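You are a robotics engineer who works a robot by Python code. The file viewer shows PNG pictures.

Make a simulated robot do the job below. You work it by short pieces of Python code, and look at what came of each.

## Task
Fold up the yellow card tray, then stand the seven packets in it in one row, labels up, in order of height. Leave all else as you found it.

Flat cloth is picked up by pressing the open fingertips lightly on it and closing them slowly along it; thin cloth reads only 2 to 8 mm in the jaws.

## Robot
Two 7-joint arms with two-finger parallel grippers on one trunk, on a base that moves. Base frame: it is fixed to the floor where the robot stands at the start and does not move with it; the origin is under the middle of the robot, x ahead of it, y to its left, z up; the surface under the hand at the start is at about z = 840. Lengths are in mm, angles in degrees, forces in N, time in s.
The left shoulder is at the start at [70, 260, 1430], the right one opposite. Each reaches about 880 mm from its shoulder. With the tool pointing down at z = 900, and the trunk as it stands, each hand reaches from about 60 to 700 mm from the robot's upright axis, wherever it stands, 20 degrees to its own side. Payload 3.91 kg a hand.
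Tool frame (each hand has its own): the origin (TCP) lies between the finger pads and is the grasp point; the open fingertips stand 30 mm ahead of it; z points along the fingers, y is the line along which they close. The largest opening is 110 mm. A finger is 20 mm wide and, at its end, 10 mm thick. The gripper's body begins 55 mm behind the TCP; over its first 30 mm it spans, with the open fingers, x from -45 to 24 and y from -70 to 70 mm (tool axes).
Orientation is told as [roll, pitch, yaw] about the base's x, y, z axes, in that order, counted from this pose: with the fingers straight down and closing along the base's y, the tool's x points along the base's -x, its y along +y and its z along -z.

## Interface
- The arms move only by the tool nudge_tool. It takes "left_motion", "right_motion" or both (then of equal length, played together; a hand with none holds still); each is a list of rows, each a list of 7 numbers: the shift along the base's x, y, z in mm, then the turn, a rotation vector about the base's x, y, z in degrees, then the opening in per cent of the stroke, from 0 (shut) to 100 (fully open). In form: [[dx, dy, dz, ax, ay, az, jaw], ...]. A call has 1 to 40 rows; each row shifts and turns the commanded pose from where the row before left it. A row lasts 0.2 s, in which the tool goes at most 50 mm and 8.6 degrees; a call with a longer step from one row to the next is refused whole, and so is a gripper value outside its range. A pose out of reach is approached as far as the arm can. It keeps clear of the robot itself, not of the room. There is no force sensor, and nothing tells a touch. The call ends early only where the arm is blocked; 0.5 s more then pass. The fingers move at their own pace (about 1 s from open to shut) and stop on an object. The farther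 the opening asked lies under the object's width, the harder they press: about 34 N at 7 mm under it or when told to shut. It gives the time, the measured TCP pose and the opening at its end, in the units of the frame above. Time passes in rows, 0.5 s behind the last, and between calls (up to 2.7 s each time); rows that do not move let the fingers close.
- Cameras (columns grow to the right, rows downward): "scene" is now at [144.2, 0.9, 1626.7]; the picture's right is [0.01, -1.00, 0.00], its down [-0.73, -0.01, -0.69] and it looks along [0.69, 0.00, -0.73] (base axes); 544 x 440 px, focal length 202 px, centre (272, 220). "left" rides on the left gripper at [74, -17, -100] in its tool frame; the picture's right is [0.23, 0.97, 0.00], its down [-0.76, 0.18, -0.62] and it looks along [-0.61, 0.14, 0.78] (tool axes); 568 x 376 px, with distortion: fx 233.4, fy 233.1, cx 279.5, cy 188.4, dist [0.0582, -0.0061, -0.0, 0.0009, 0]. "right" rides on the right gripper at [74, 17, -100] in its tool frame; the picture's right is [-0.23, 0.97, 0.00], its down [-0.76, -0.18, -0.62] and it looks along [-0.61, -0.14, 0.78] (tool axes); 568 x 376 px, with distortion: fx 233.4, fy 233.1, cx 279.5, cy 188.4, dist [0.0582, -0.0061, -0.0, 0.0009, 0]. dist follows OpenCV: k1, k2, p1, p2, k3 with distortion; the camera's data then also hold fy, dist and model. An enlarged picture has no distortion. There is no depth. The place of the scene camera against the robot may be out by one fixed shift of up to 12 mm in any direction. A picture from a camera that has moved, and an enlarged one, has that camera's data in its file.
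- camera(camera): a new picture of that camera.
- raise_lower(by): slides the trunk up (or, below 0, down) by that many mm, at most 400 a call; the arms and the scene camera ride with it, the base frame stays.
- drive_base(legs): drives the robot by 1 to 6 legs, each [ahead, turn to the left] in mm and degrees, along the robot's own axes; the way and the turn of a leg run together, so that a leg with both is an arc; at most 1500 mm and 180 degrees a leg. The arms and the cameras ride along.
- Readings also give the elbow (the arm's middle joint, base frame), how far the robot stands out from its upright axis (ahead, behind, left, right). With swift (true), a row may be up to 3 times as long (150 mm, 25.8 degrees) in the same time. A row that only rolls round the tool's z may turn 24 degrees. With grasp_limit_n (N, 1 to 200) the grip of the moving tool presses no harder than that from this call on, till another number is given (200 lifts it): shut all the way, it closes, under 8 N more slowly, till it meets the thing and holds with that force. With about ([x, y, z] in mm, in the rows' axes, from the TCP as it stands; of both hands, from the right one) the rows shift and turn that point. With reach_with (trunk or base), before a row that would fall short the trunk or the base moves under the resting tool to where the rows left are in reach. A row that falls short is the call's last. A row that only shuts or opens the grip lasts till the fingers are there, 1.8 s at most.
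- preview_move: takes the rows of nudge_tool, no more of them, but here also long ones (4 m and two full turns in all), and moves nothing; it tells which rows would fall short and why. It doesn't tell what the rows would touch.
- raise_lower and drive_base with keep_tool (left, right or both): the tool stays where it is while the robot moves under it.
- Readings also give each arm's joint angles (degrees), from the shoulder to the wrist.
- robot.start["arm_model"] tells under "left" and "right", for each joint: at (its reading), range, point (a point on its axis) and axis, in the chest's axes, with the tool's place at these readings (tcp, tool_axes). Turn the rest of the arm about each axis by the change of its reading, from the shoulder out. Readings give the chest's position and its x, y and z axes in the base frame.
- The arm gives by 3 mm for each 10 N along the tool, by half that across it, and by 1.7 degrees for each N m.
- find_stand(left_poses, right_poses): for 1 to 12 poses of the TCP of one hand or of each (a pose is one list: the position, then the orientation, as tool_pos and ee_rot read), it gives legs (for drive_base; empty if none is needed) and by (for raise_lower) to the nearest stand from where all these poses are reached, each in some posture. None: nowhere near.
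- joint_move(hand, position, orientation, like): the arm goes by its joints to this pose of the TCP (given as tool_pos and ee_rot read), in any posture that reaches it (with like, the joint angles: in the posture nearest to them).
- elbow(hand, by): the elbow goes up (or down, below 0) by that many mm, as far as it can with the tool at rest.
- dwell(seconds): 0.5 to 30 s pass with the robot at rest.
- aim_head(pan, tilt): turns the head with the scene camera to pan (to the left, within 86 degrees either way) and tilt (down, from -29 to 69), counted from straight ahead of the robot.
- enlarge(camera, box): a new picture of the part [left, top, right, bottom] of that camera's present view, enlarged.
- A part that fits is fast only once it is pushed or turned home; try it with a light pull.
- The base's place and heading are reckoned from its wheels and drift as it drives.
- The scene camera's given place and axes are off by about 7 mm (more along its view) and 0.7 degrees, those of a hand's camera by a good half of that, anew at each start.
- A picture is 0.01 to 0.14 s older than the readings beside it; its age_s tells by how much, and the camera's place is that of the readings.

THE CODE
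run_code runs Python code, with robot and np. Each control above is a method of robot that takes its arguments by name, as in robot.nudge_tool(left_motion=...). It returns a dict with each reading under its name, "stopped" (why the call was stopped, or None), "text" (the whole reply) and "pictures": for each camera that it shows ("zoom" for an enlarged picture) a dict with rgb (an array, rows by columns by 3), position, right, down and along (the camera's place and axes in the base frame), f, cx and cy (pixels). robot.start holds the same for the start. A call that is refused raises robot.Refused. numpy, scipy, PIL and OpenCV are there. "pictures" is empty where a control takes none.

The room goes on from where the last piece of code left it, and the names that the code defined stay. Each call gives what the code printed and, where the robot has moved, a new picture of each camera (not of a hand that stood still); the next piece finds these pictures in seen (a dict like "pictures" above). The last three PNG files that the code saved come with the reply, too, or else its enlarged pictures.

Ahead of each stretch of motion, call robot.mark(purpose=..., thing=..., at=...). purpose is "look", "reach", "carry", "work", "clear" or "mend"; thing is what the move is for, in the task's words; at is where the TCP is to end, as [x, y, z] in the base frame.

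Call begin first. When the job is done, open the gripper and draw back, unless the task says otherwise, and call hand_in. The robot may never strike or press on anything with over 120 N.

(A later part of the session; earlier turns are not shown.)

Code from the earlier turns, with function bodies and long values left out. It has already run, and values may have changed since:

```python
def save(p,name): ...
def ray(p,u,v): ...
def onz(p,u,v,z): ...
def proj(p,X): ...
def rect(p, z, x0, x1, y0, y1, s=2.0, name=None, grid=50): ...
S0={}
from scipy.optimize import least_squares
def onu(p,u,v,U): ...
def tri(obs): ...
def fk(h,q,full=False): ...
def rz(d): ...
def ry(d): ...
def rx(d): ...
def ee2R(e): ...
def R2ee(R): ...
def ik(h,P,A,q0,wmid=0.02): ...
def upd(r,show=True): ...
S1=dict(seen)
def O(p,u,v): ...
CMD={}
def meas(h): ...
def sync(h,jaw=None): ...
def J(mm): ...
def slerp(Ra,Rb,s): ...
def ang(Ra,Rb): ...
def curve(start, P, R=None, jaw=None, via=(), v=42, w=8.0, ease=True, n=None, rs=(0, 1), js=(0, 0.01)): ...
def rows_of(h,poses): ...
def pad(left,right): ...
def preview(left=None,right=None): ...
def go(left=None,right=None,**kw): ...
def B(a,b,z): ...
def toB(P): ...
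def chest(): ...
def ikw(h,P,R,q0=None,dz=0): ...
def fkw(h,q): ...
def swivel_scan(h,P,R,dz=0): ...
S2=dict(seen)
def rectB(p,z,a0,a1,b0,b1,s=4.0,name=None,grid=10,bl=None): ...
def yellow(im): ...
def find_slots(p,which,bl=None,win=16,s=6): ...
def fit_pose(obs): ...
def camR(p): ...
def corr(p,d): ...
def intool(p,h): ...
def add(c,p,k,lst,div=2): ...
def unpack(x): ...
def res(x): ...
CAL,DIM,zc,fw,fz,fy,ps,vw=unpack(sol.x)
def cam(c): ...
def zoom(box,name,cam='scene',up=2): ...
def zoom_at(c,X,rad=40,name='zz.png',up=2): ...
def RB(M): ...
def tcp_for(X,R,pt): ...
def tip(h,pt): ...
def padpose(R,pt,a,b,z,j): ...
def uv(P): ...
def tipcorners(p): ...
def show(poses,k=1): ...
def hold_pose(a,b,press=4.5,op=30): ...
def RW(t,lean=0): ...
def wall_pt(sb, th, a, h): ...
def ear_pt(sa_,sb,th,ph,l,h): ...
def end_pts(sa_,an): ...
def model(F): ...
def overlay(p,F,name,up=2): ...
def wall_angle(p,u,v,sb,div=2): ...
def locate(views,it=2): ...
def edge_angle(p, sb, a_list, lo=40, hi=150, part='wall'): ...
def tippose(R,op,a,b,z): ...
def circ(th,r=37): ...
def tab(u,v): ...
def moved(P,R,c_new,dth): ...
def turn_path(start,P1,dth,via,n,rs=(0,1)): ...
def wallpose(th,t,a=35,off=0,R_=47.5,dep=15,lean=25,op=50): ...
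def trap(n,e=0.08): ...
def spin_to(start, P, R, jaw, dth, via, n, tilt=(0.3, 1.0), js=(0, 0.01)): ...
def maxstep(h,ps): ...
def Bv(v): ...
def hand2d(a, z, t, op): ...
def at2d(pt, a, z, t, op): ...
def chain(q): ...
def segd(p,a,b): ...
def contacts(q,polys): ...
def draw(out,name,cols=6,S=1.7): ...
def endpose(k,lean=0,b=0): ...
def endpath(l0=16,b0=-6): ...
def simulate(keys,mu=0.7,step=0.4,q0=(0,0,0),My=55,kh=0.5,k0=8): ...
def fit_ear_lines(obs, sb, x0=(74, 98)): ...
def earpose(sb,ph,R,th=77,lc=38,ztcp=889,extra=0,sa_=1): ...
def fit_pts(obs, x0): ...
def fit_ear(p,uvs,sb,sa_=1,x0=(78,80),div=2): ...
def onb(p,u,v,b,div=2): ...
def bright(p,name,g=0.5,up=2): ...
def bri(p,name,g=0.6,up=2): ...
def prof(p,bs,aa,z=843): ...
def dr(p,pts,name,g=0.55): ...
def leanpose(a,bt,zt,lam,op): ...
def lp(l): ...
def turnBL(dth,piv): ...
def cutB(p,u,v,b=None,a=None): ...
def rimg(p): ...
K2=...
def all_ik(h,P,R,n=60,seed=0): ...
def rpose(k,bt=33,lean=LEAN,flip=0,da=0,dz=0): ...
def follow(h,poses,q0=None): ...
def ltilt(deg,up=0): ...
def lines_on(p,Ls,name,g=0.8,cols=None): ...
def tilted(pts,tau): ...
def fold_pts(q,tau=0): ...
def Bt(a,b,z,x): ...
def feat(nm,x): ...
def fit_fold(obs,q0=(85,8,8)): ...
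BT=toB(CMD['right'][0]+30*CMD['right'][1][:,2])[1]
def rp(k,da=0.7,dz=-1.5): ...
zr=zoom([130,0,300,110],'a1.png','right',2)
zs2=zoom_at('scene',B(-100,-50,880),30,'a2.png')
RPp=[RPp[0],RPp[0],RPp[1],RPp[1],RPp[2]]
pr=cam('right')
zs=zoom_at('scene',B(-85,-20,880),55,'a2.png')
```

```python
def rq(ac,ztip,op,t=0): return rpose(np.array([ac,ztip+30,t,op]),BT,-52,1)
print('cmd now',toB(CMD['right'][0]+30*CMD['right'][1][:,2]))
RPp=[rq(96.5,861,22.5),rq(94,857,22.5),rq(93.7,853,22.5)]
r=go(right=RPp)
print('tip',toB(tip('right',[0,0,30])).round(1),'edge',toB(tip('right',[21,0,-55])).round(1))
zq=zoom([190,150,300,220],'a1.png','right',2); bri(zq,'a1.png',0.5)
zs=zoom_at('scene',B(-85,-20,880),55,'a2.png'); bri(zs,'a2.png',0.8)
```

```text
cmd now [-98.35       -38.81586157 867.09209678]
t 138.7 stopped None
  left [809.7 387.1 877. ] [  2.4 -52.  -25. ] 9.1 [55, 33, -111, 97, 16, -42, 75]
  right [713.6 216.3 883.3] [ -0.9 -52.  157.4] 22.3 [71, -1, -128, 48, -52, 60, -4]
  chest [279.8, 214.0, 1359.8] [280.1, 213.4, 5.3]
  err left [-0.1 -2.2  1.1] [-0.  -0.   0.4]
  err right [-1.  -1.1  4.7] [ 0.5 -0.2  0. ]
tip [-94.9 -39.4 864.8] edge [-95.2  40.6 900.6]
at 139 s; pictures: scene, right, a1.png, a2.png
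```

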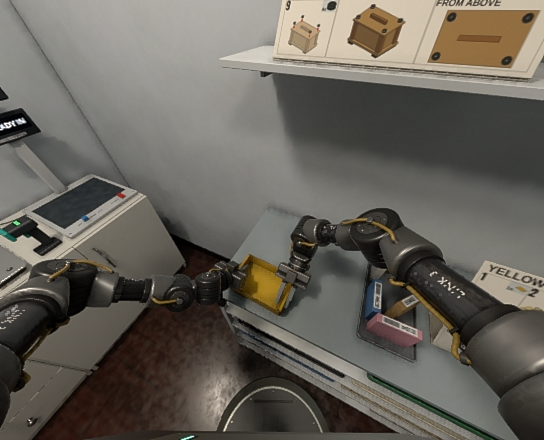

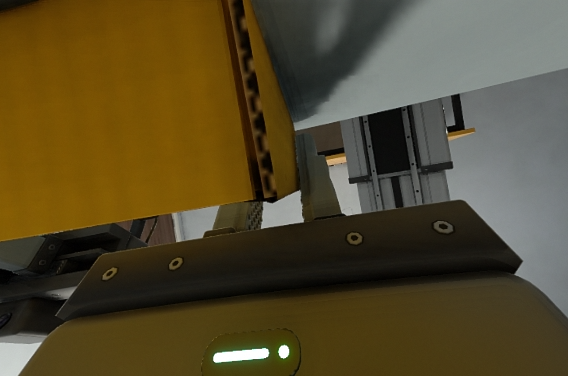

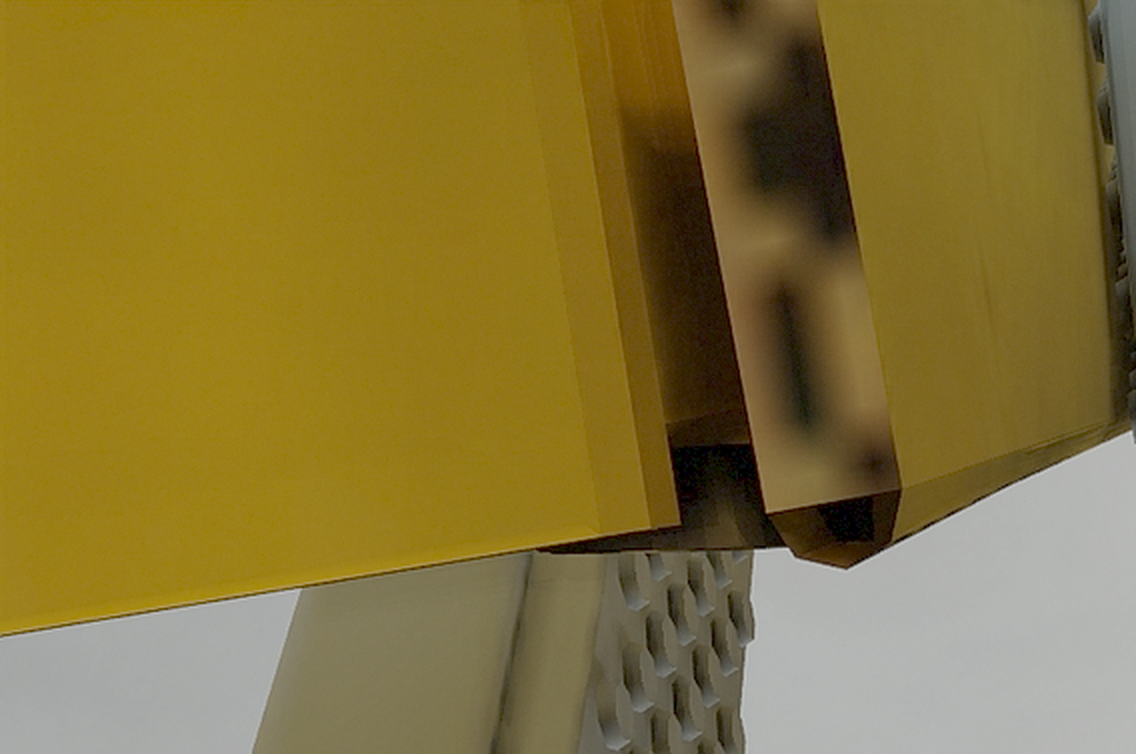

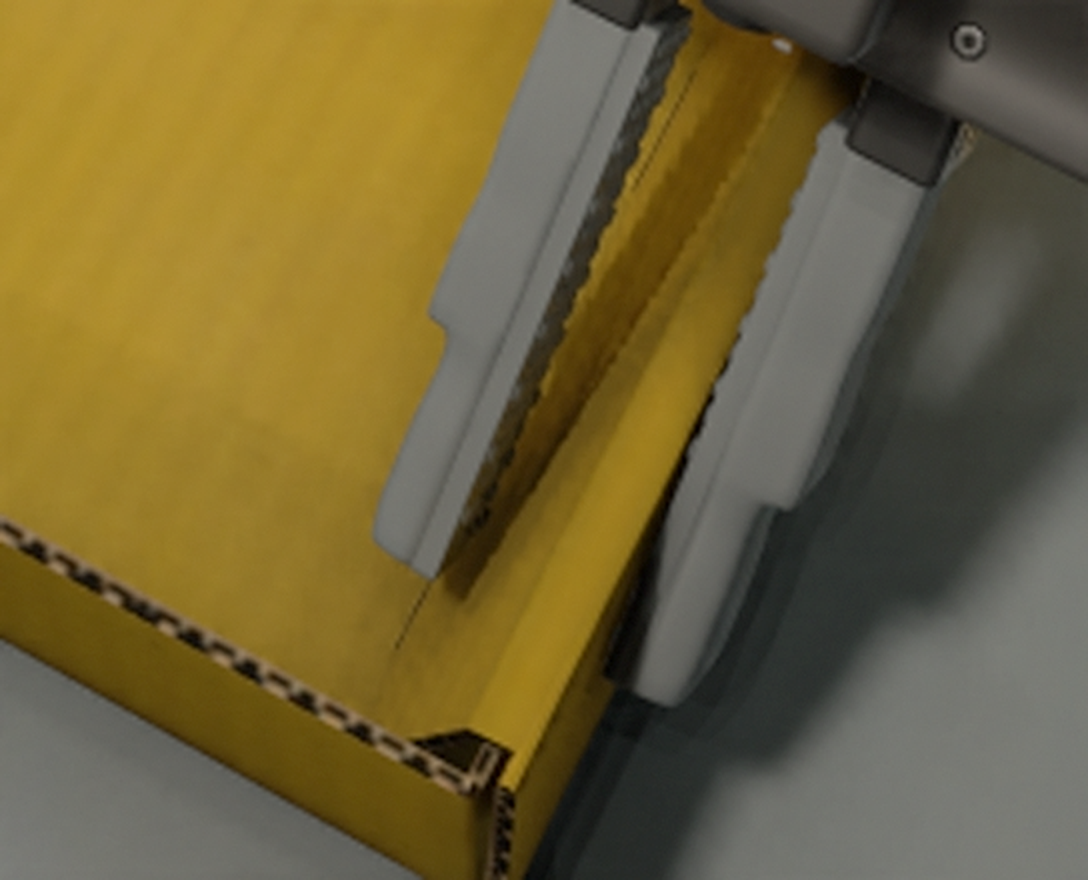

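```python
RPp=[rq(94,856,22.5),rq(95,857.5,22.5),rq(96,857.8,19),rq(97,858,19),rq(97.8,858.2,15.6),rq(98.6,858.4,15.6),rq(99.3,858.5,12.2),rq(99.8,858.5,12.2)]
r=go(right=RPp)
print('tip',toB(tip('right',[0,0,30])).round(1),'edge',toB(tip('right',[21,0,-55])).round(1))
zq=zoom([190,150,300,220],'a1.png','right',2); bri(zq,'a1.png',0.5)
zs=zoom_at('scene',B(-85,-20,880),55,'a2.png'); bri(zs,'a2.png',0.8)
```

```text
t 140.9 stopped None
  left [810.3 386.2 877.5] [  2.1 -52.3 -24.8] 9.1 [55, 33, -111, 97, 16, -42, 74]
  right [711.7 212.7 884.1] [ -1.  -51.9 157.3] 14.1 [72, 0, -126, 51, -53, 58, -4]
  chest [281.8, 213.2, 1359.4] [280.1, 213.4, 5.3]
  err left [ 0.5 -3.1  1.6] [-0.3 -0.2  0.3]
  err right [-0.5  0.9  0. ] [ 0.5 -0.3 -0.2]
tip [-98.9 -39.6 865.6] edge [-99.5  40.2 901.5]
at 141 s; pictures: scene, right, a1.png, a2.png
```

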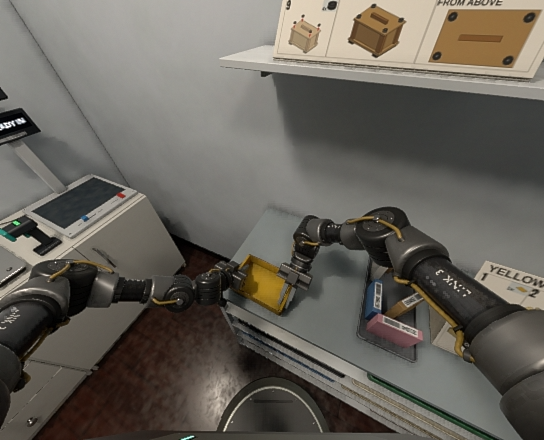

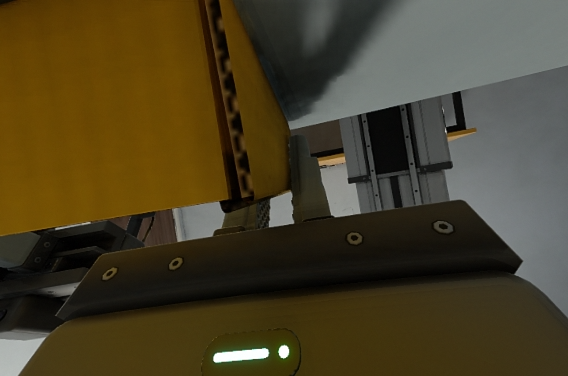

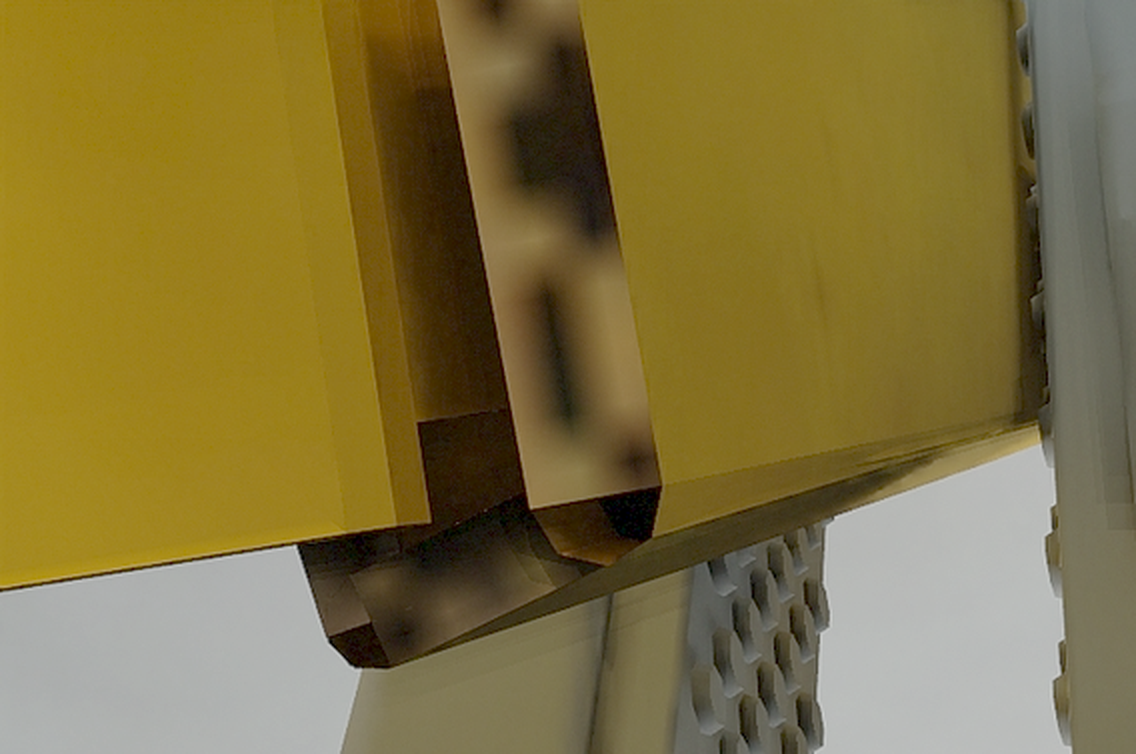

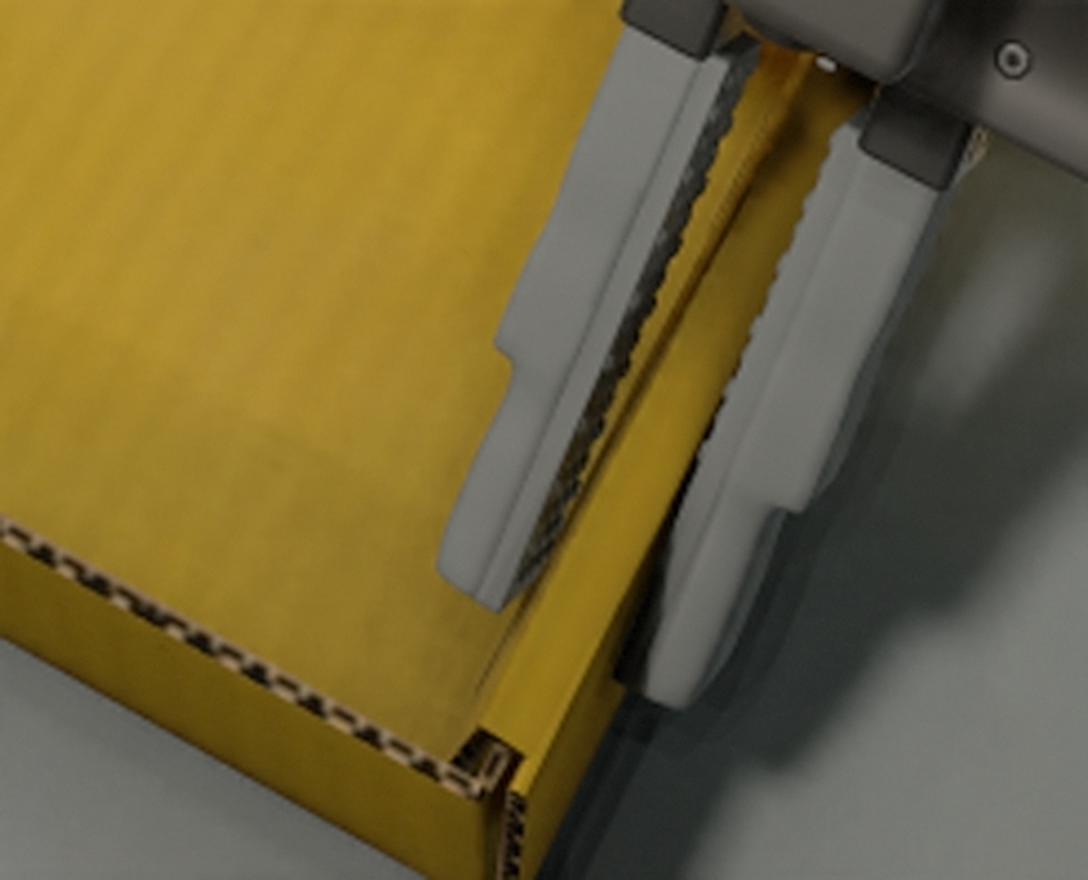

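```python
RPp=[rq(100.3,858.5,0),rq(100.5,858.5,0),rq(100.5,858.5,0)]
r=go(right=RPp,grasp_limit_n=18)
print('tip',toB(tip('right',[0,0,30])).round(1),'edge',toB(tip('right',[21,0,-55])).round(1))
zq=zoom([190,150,300,220],'a1.png','right',2); bri(zq,'a1.png',0.5)
zs=zoom_at('scene',B(-85,-20,880),55,'a2.png'); bri(zs,'a2.png',0.8)
```

```text
t 142.2 stopped None
  left [811.3 387.3 877.6] [  2.2 -52.3 -25.1] 9.1 [55, 33, -111, 97, 16, -42, 74]
  right [711.8 212.2 885.7] [ -0.2 -51.7 157. ] 9.1 [72, 0, -126, 51, -53, 58, -4]
  chest [281.7, 213.2, 1359.4] [280.1, 213.4, 5.3]
  err left [ 1.5 -2.   1.7] [-0.3 -0.2  0.1]
  err right [-0.2  1.1  1.6] [-0.  -0.3  0.2]
tip [-99.6 -39.3 867.1] edge [-99.4  40.4 903.3]
at 142 s; pictures: scene, right, a1.png, a2.png
```

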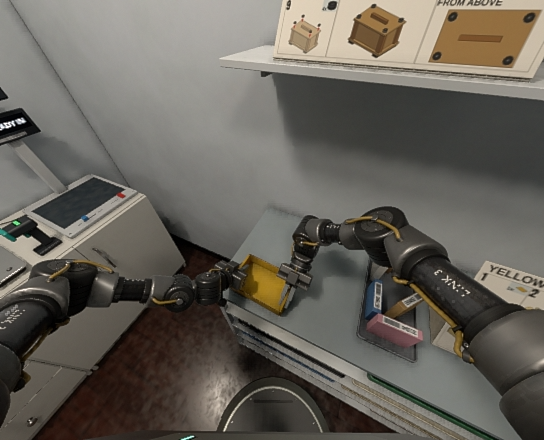

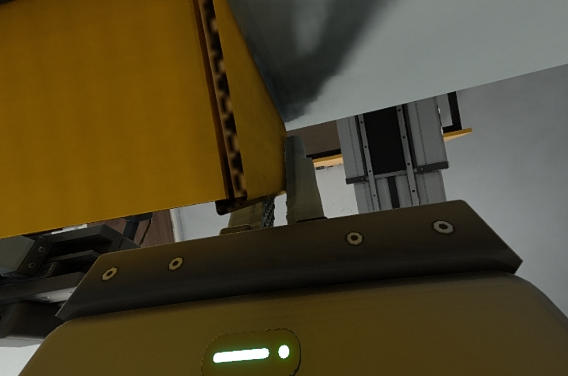

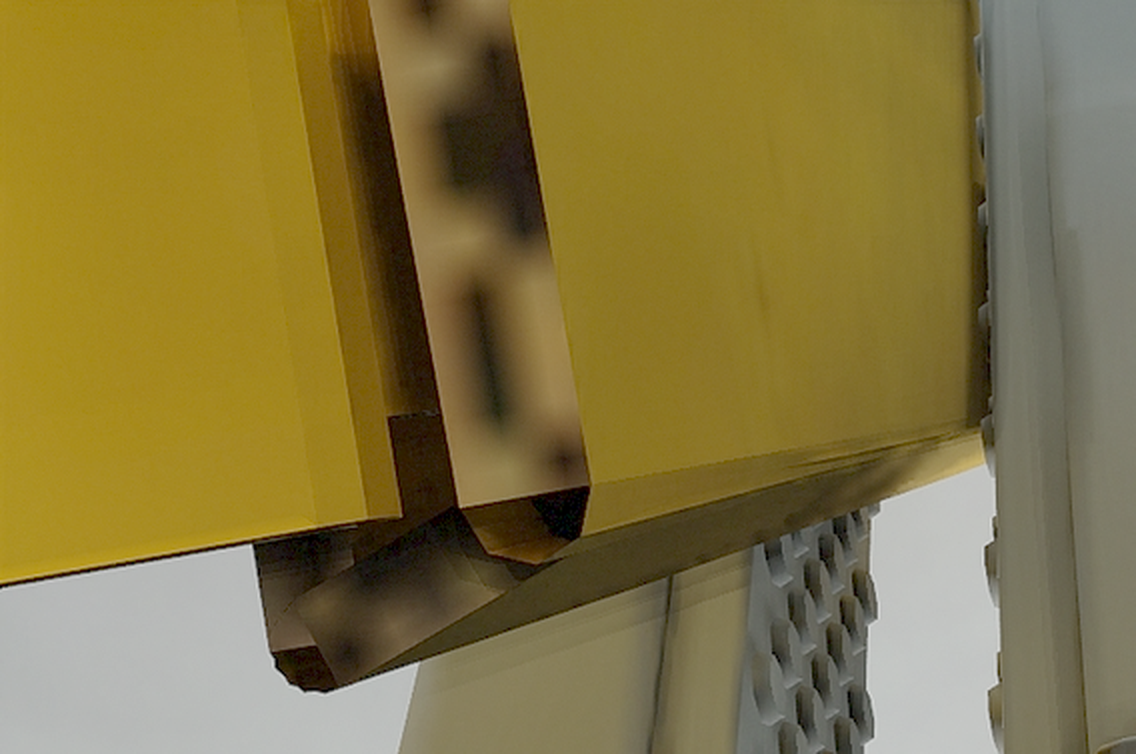

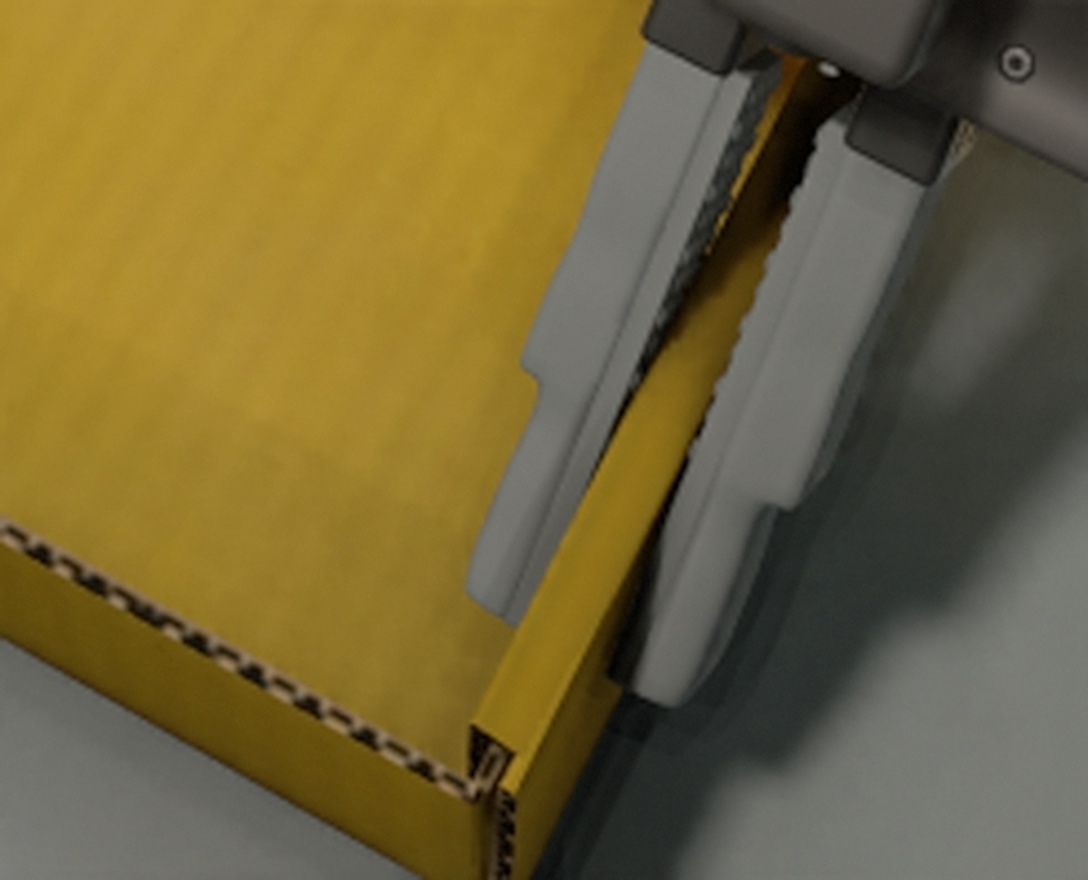

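```python
P,R,j=CMD['right']
robot.mark(purpose='work',thing='card tray: press the right end wall top down',at=[float(P[0]),float(P[1]),float(P[2]-10)])
r=go(right=[[P-[0,0,d],R,0] for d in (3,7,11,14,17,19)])
print('tip',toB(tip('right',[0,0,30])).round(1),'edge',toB(tip('right',[21,0,-55])).round(1))
zq=zoom([190,170,300,240],'a1.png','right',2); bri(zq,'a1.png',0.5)
zs=zoom_at('scene',B(-85,-20,880),55,'a2.png'); bri(zs,'a2.png',0.8)
```

```text
t 143.6 stopped None
  left [811.9 387.7 878.8] [  2.6 -52.1 -25.1] 9.1 [55, 33, -111, 96, 15, -42, 75]
  right [710.9 211.3 874.7] [ -0.5 -51.2 157.6] 9.4 [71, -2, -129, 48, -52, 60, -5]
  chest [277.2, 213.6, 1360.1] [280.1, 213.4, 5.3]
  err left [ 2.1 -1.6  2.9] [ 0.  -0.2  0.4]
  err right [-1.1  0.2  9.6] [-0.  -0.9  0.5]
tip [-100.9  -39.6  855.9] edge [-100.3   39.8  892.8]
at 144 s; pictures: scene, right, a1.png, a2.png
```

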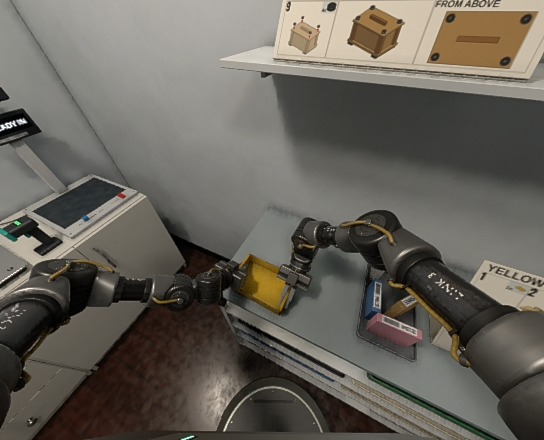

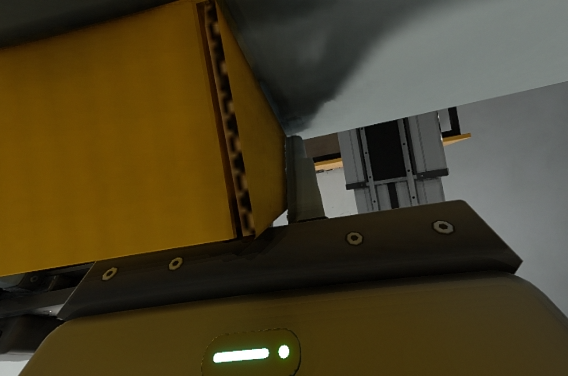

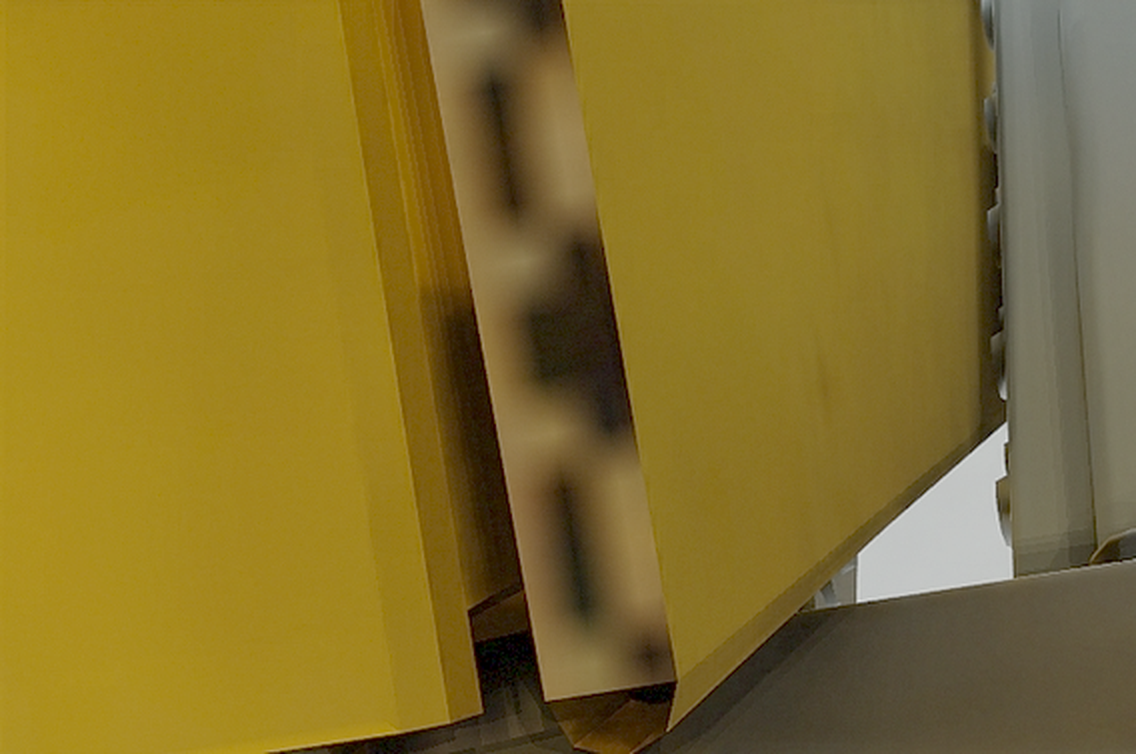

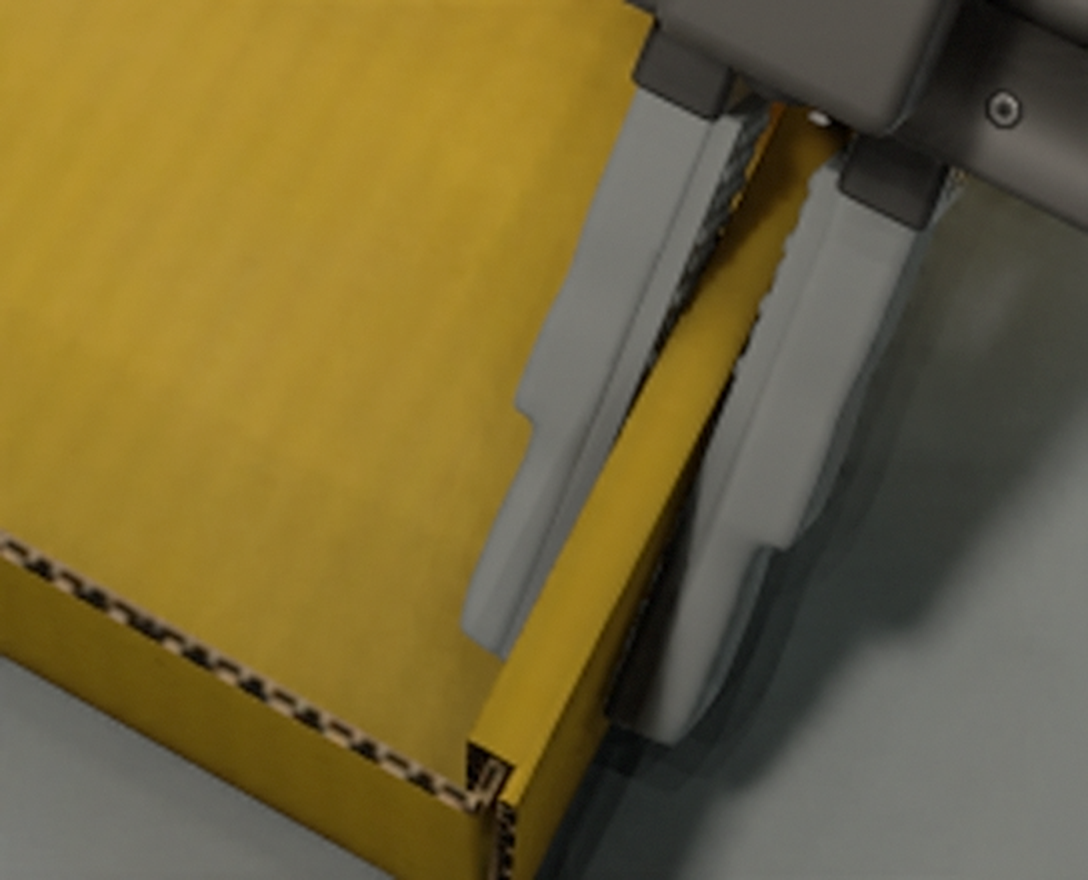

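```python
zq=zoom([200,205,290,265],'a1.png','right',2); bri(zq,'a1.png',0.4)
```

```text
at 144 s; pictures: a1.png
```

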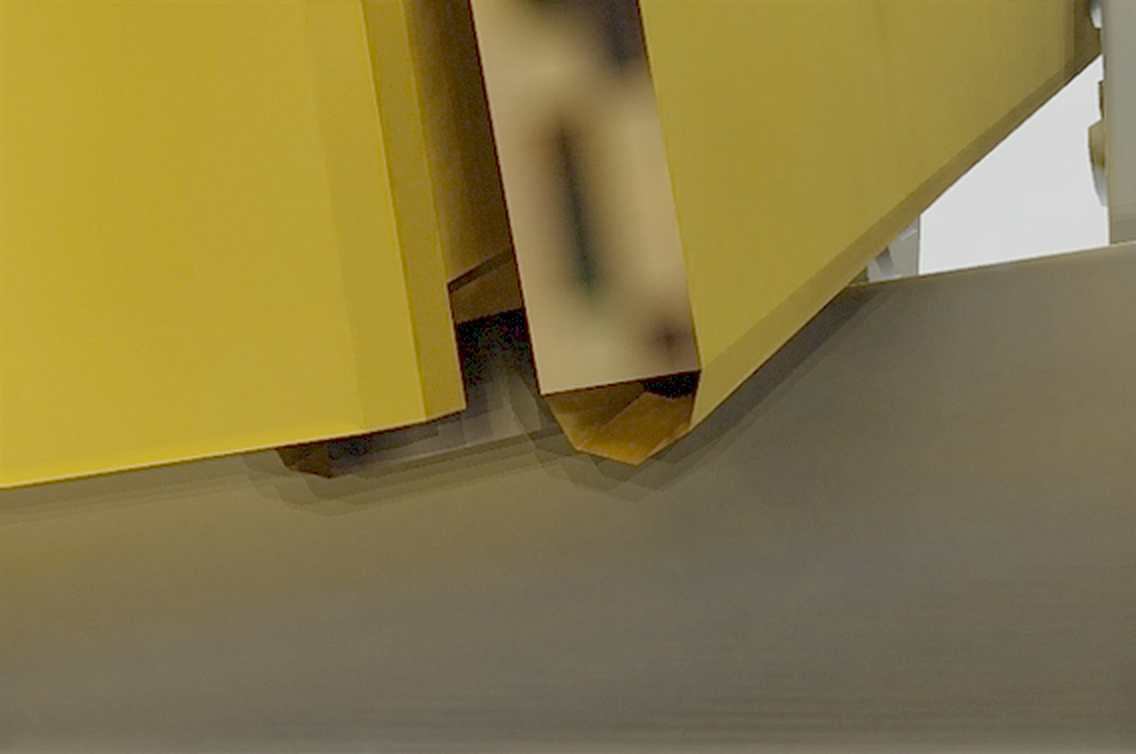

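```python
PK={}
for nm,d,k in(('s0',S0,'pk'),('s1a',S1,'s_pk'),('s1b',S1,'s_pk2'),('s2a',S2,'s_pk'),('s2b',S2,'s_pk2')):
    PK[nm]=corr(d[k],CAL['scene']); print(nm,np.round(PK[nm]['position']),round(PK[nm]['f']),PK[nm]['rgb'].shape)
print(S0.keys(),S1.keys(),S2.keys())
bri(PK['s0'],'a1.png',0.85); bri(PK['s1a'],'a2.png',0.85); bri(PK['s2a'],'a3.png',0.85)
```

```text
s0 [ 157.    2. 1628.] 1216 (440, 544, 3)
s1a [ 437.  229. 1628.] 1216 (440, 544, 3)
s1b [ 437.  229. 1628.] 1216 (440, 544, 3)
s2a [ 437.  230. 1559.] 1216 (440, 544, 3)
s2b [ 437.  230. 1559.] 1216 (440, 544, 3)
dict_keys(['blank', 'scene', 'pk', 'pk2', 'left', 'shelf', 'rcam', 'lcam']) dict_keys(['scene', 'right', 'left', 'r_a', 'r_b', 'l_a', 's_a', 's_pk', 's_pk2']) dict_keys(['scene', 'right', 'left', 'r_a', 'r_b', 's_a', 's_pk', 's_pk2'])
at 144 s; pictures: a1.png, a2.png, a3.png
```

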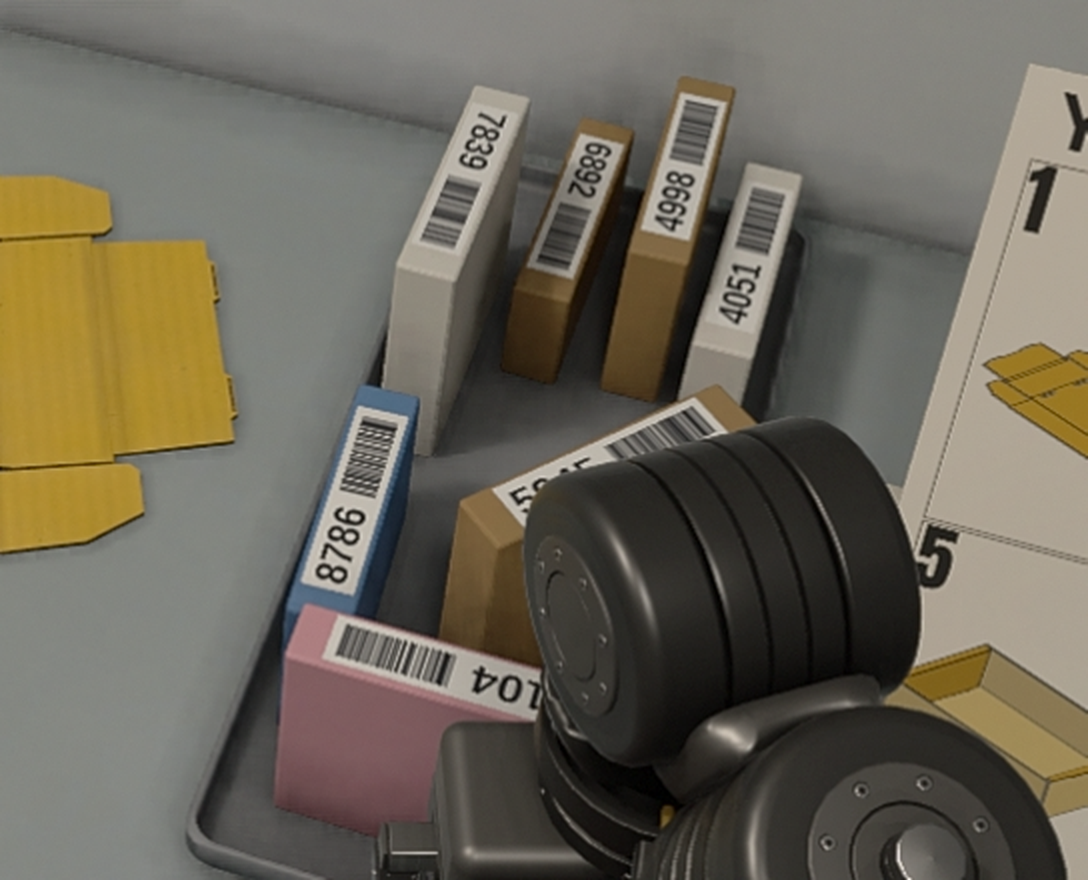

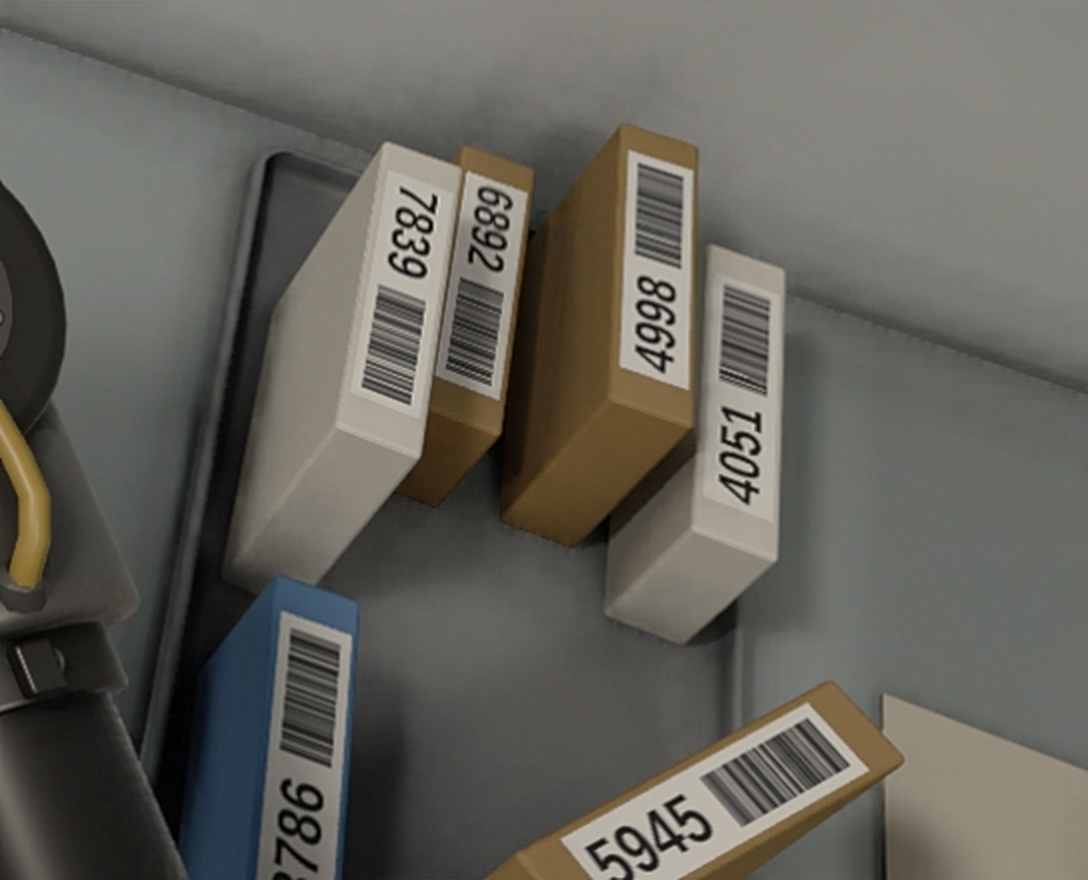

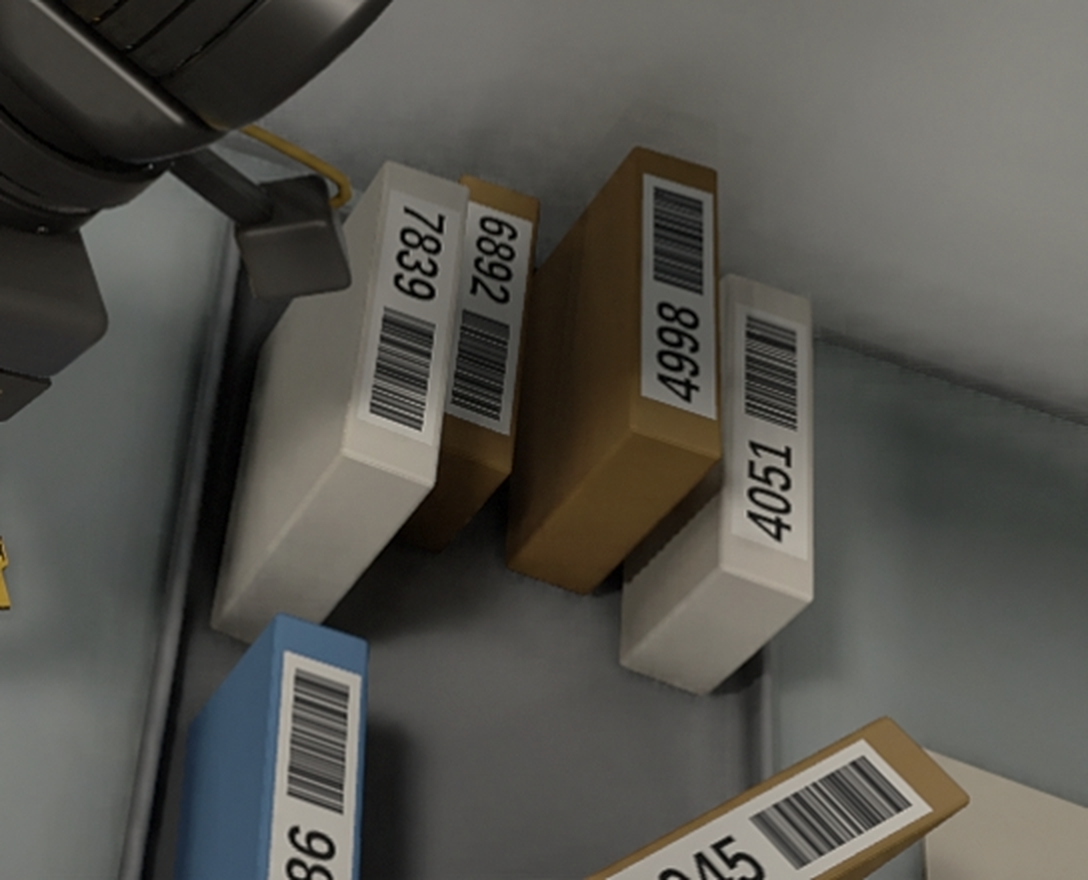

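```python
PK['s0b']=corr(S0['pk2'],CAL['scene'])
bri(PK['s0b'],'a1.png',0.85); bri(PK['s1b'],'a2.png',0.85); bri(PK['s2b'],'a3.png',0.85)
```

```text
at 144 s; pictures: a1.png, a2.png, a3.png
```

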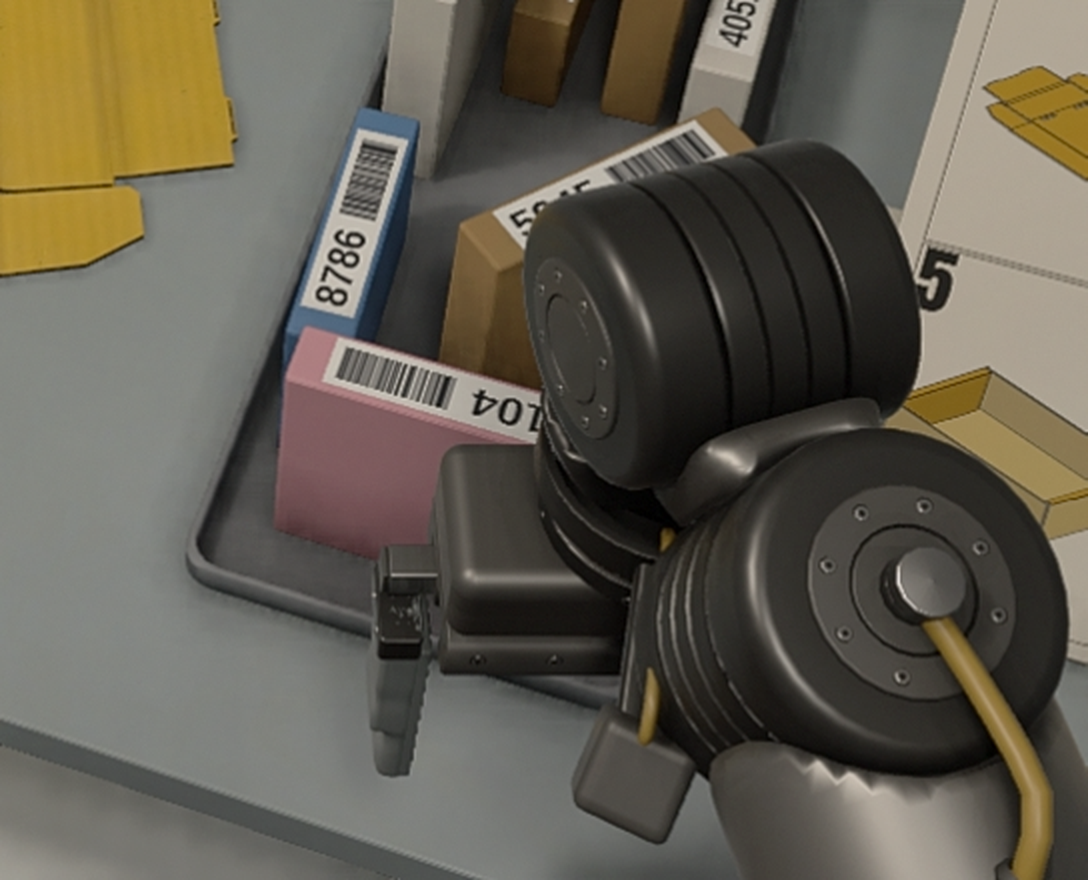

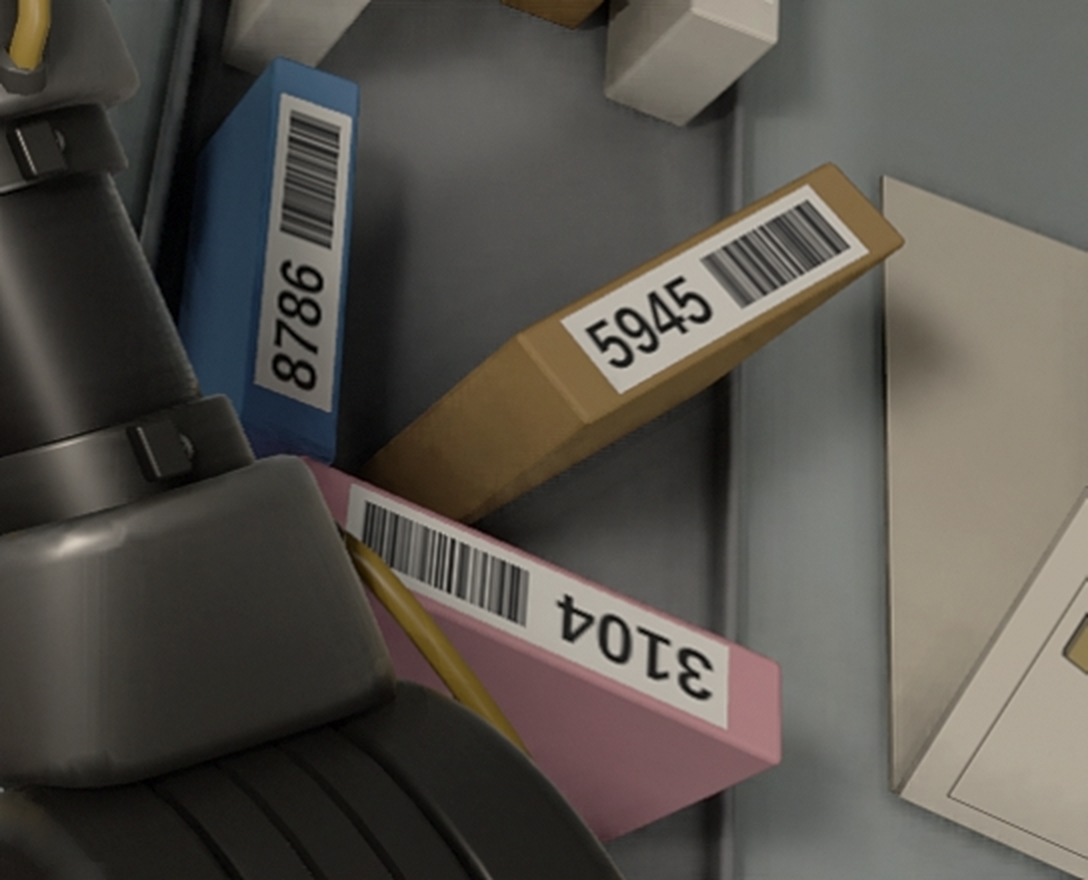

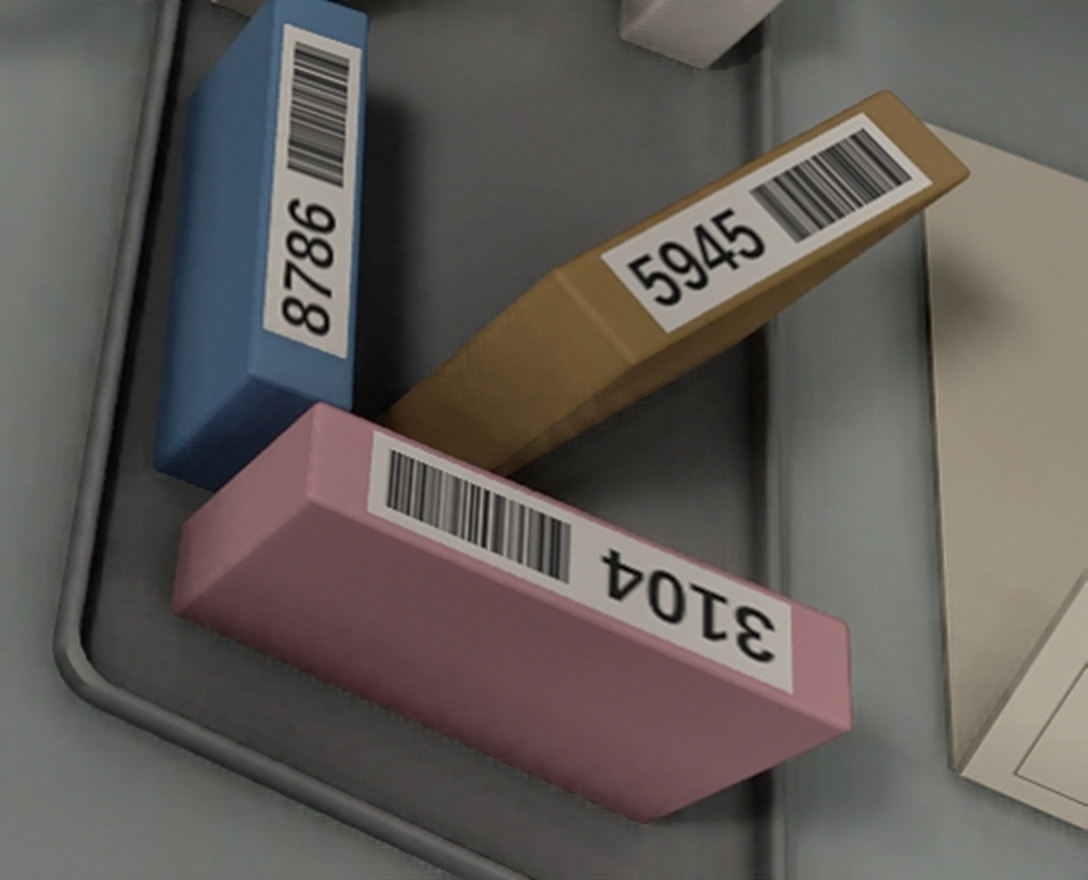

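```python
OB={'s2a':{'7839':dict(FL=(386,161),FR=(468,186),NL=(343,452),NR=(436,485),bNL=(211,627)),
 '6892':dict(FL=(464,176),FR=(540,200),NR=(511,472),bNR=(440,550)),
 '4998':dict(FL=(636,146),FR=(717,171),NL=(630,428),NR=(721,459),bNL=(507,567),bNR=(587,595)),
 '4051':dict(FL=(725,273),FR=(811,298),NL=(721,567),NR=(812,600),bNL=(620,663),bNR=(703,695)),
 '8786':dict(FL=(277,613),FR=(368,642))},
's2b':{'8786':dict(NL=(248,374),NR=(353,411),FR=(368,15),bNL=(153,468),bFL=(188,97)),
 '5945':dict(FL=(886,89),FR=(970,174),NL=(556,270),NR=(636,366)),
 '3104':dict(NL=(318,401),NR=(307,497),FL=(848,624),FR=(851,730),bNR=(173,610),bNL=(183,525),bFR=(645,824))},
's0':{'7839':dict(FL=(476,86),FR=(531,97),NL=(397,266),NR=(457,280),bNR=(432,457)),
 '6892':dict(FL=(582,119),FR=(635,129),NL=(514,290),NR=(570,303),bNL=(501,372),bNR=(555,383)),
 '4998':dict(FL=(680,76),FR=(736,86),NL=(626,249),NR=(685,262),bNL=(602,389),bNR=(656,401)),
 '4051':dict(FL=(747,163),FR=(803,175),NL=(693,346),NR=(752,359)),
 '8786':dict(FL=(361,385),FR=(419,398),NL=(287,598)),
 '5945':dict(FL=(719,384),NL=(461,499),NR=(499,547)),
 '3104':dict(NL=(304,603),NR=(285,655),bNR=(275,804))},
's1a':{'7839':dict(FL=(384,141),FR=(462,166),NL=(335,426),NR=(421,458),bNL=(223,577)),
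 '6892':dict(FL=(463,145),FR=(534,170),NR=(501,436),bNR=(436,507)),
 '4998':dict(FL=(621,123),FR=(698,148),NL=(610,397),NR=(695,427),bNL=(501,520),bNR=(574,547)),
 '4051':dict(FL=(709,243),FR=(786,269),NL=(692,527),NR=(777,559),bNL=(604,612),bNR=(683,645))},
's1b':{'8786':dict(FL=(277,57),FR=(359,84)),'5945':dict(FL=(830,162),FR=(905,241),NL=(517,335),NR=(587,425)),'3104':dict(FL=(779,662),FR=(781,763))}}
IDS=['7839','6892','4998','4051','8786','5945','3104']
def pcorner(pk,k,zb):
    x_,y_,yaw,h,L_,T_=pk; bot=k[0]=='b'; k=k[-2:]
    v=rz(yaw)@np.array([L_/2*(1 if k[0]=='F' else -1),T_/2*(1 if k[1]=='L' else -1),0])
    return np.array([x_,y_,zb+(0 if bot else h)])+v
def resid(x):
    o=[]; zb=x[42]; sh={'s0':x[43:46],'s1':x[46:49],'s2':np.zeros(3)}
    for v,d in OB.items():
        s=sh[v[:2]]
        for i,cs in d.items():
            pk=x[6*IDS.index(i):6*IDS.index(i)+6]
            for k,uv_ in cs.items():
                X=pcorner(pk,k,zb); X=rz(s[2])@(X-[800,-150,0])+[800+s[0],-150+s[1],0]
                o+=list(proj(PK[v],X).ravel()*2-uv_)
    return np.r_[o,0.3*x[43:45],x[45],x[46:48],3*x[48],3*(zb-843.5)]
x0=np.r_[np.ravel([[900,-100,-20,100,110,25],[900,-150,-20,60,110,25],[900,-200,-20,100,110,25],[880,-250,-20,80,110,25],[750,-80,-20,70,110,25],[730,-170,-60,120,110,25],[650,-130,-110,100,110,25]]),843.5,np.zeros(6)]
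rs_=least_squares(resid,x0); xs=rs_.x
print('rms',np.sqrt(np.mean(rs_.fun**2)).round(2),'max',np.abs(rs_.fun).max().round(1),'zb',xs[42].round(1),xs[43:].round(2))
PKS={i:xs[6*n:6*n+6].copy() for n,i in enumerate(IDS)}
for i in sorted(IDS,key=lambda i:PKS[i][3]): print(i,PKS[i].round(1),'uv',uv(PKS[i][:2]))
```

```text
rms 1.28 max 8.9 zb 843.6 [ 2.83  1.15 -0.05  0.18  0.03 -0.03]
6892 [ 920.2 -189.   -21.1   50.8  115.1   23.6] uv [406.2 577.8]
4051 [ 879.1 -255.4  -20.4   62.1  115.2   24. ] uv [389.2 654.1]
8786 [736.6 -80.9 -16.7  74.3 114.2  24.1] uv [197.1 536.4]
4998 [ 909.9 -228.5  -18.8   84.8  114.5   24. ] uv [409.5 618.6]
3104 [ 641.2 -108.5 -109.2   95.6  114.9   23.7] uv [116.2 594. ]
7839 [ 878.7 -131.9  -20.5  105.9  115.3   24.2] uv [348.2 537.7]
5945 [ 718.1 -168.8  -60.4  117.3  114.4   24.1] uv [208.7 625.5]
at 144 s; pictures: none, as the robot has not moved
```

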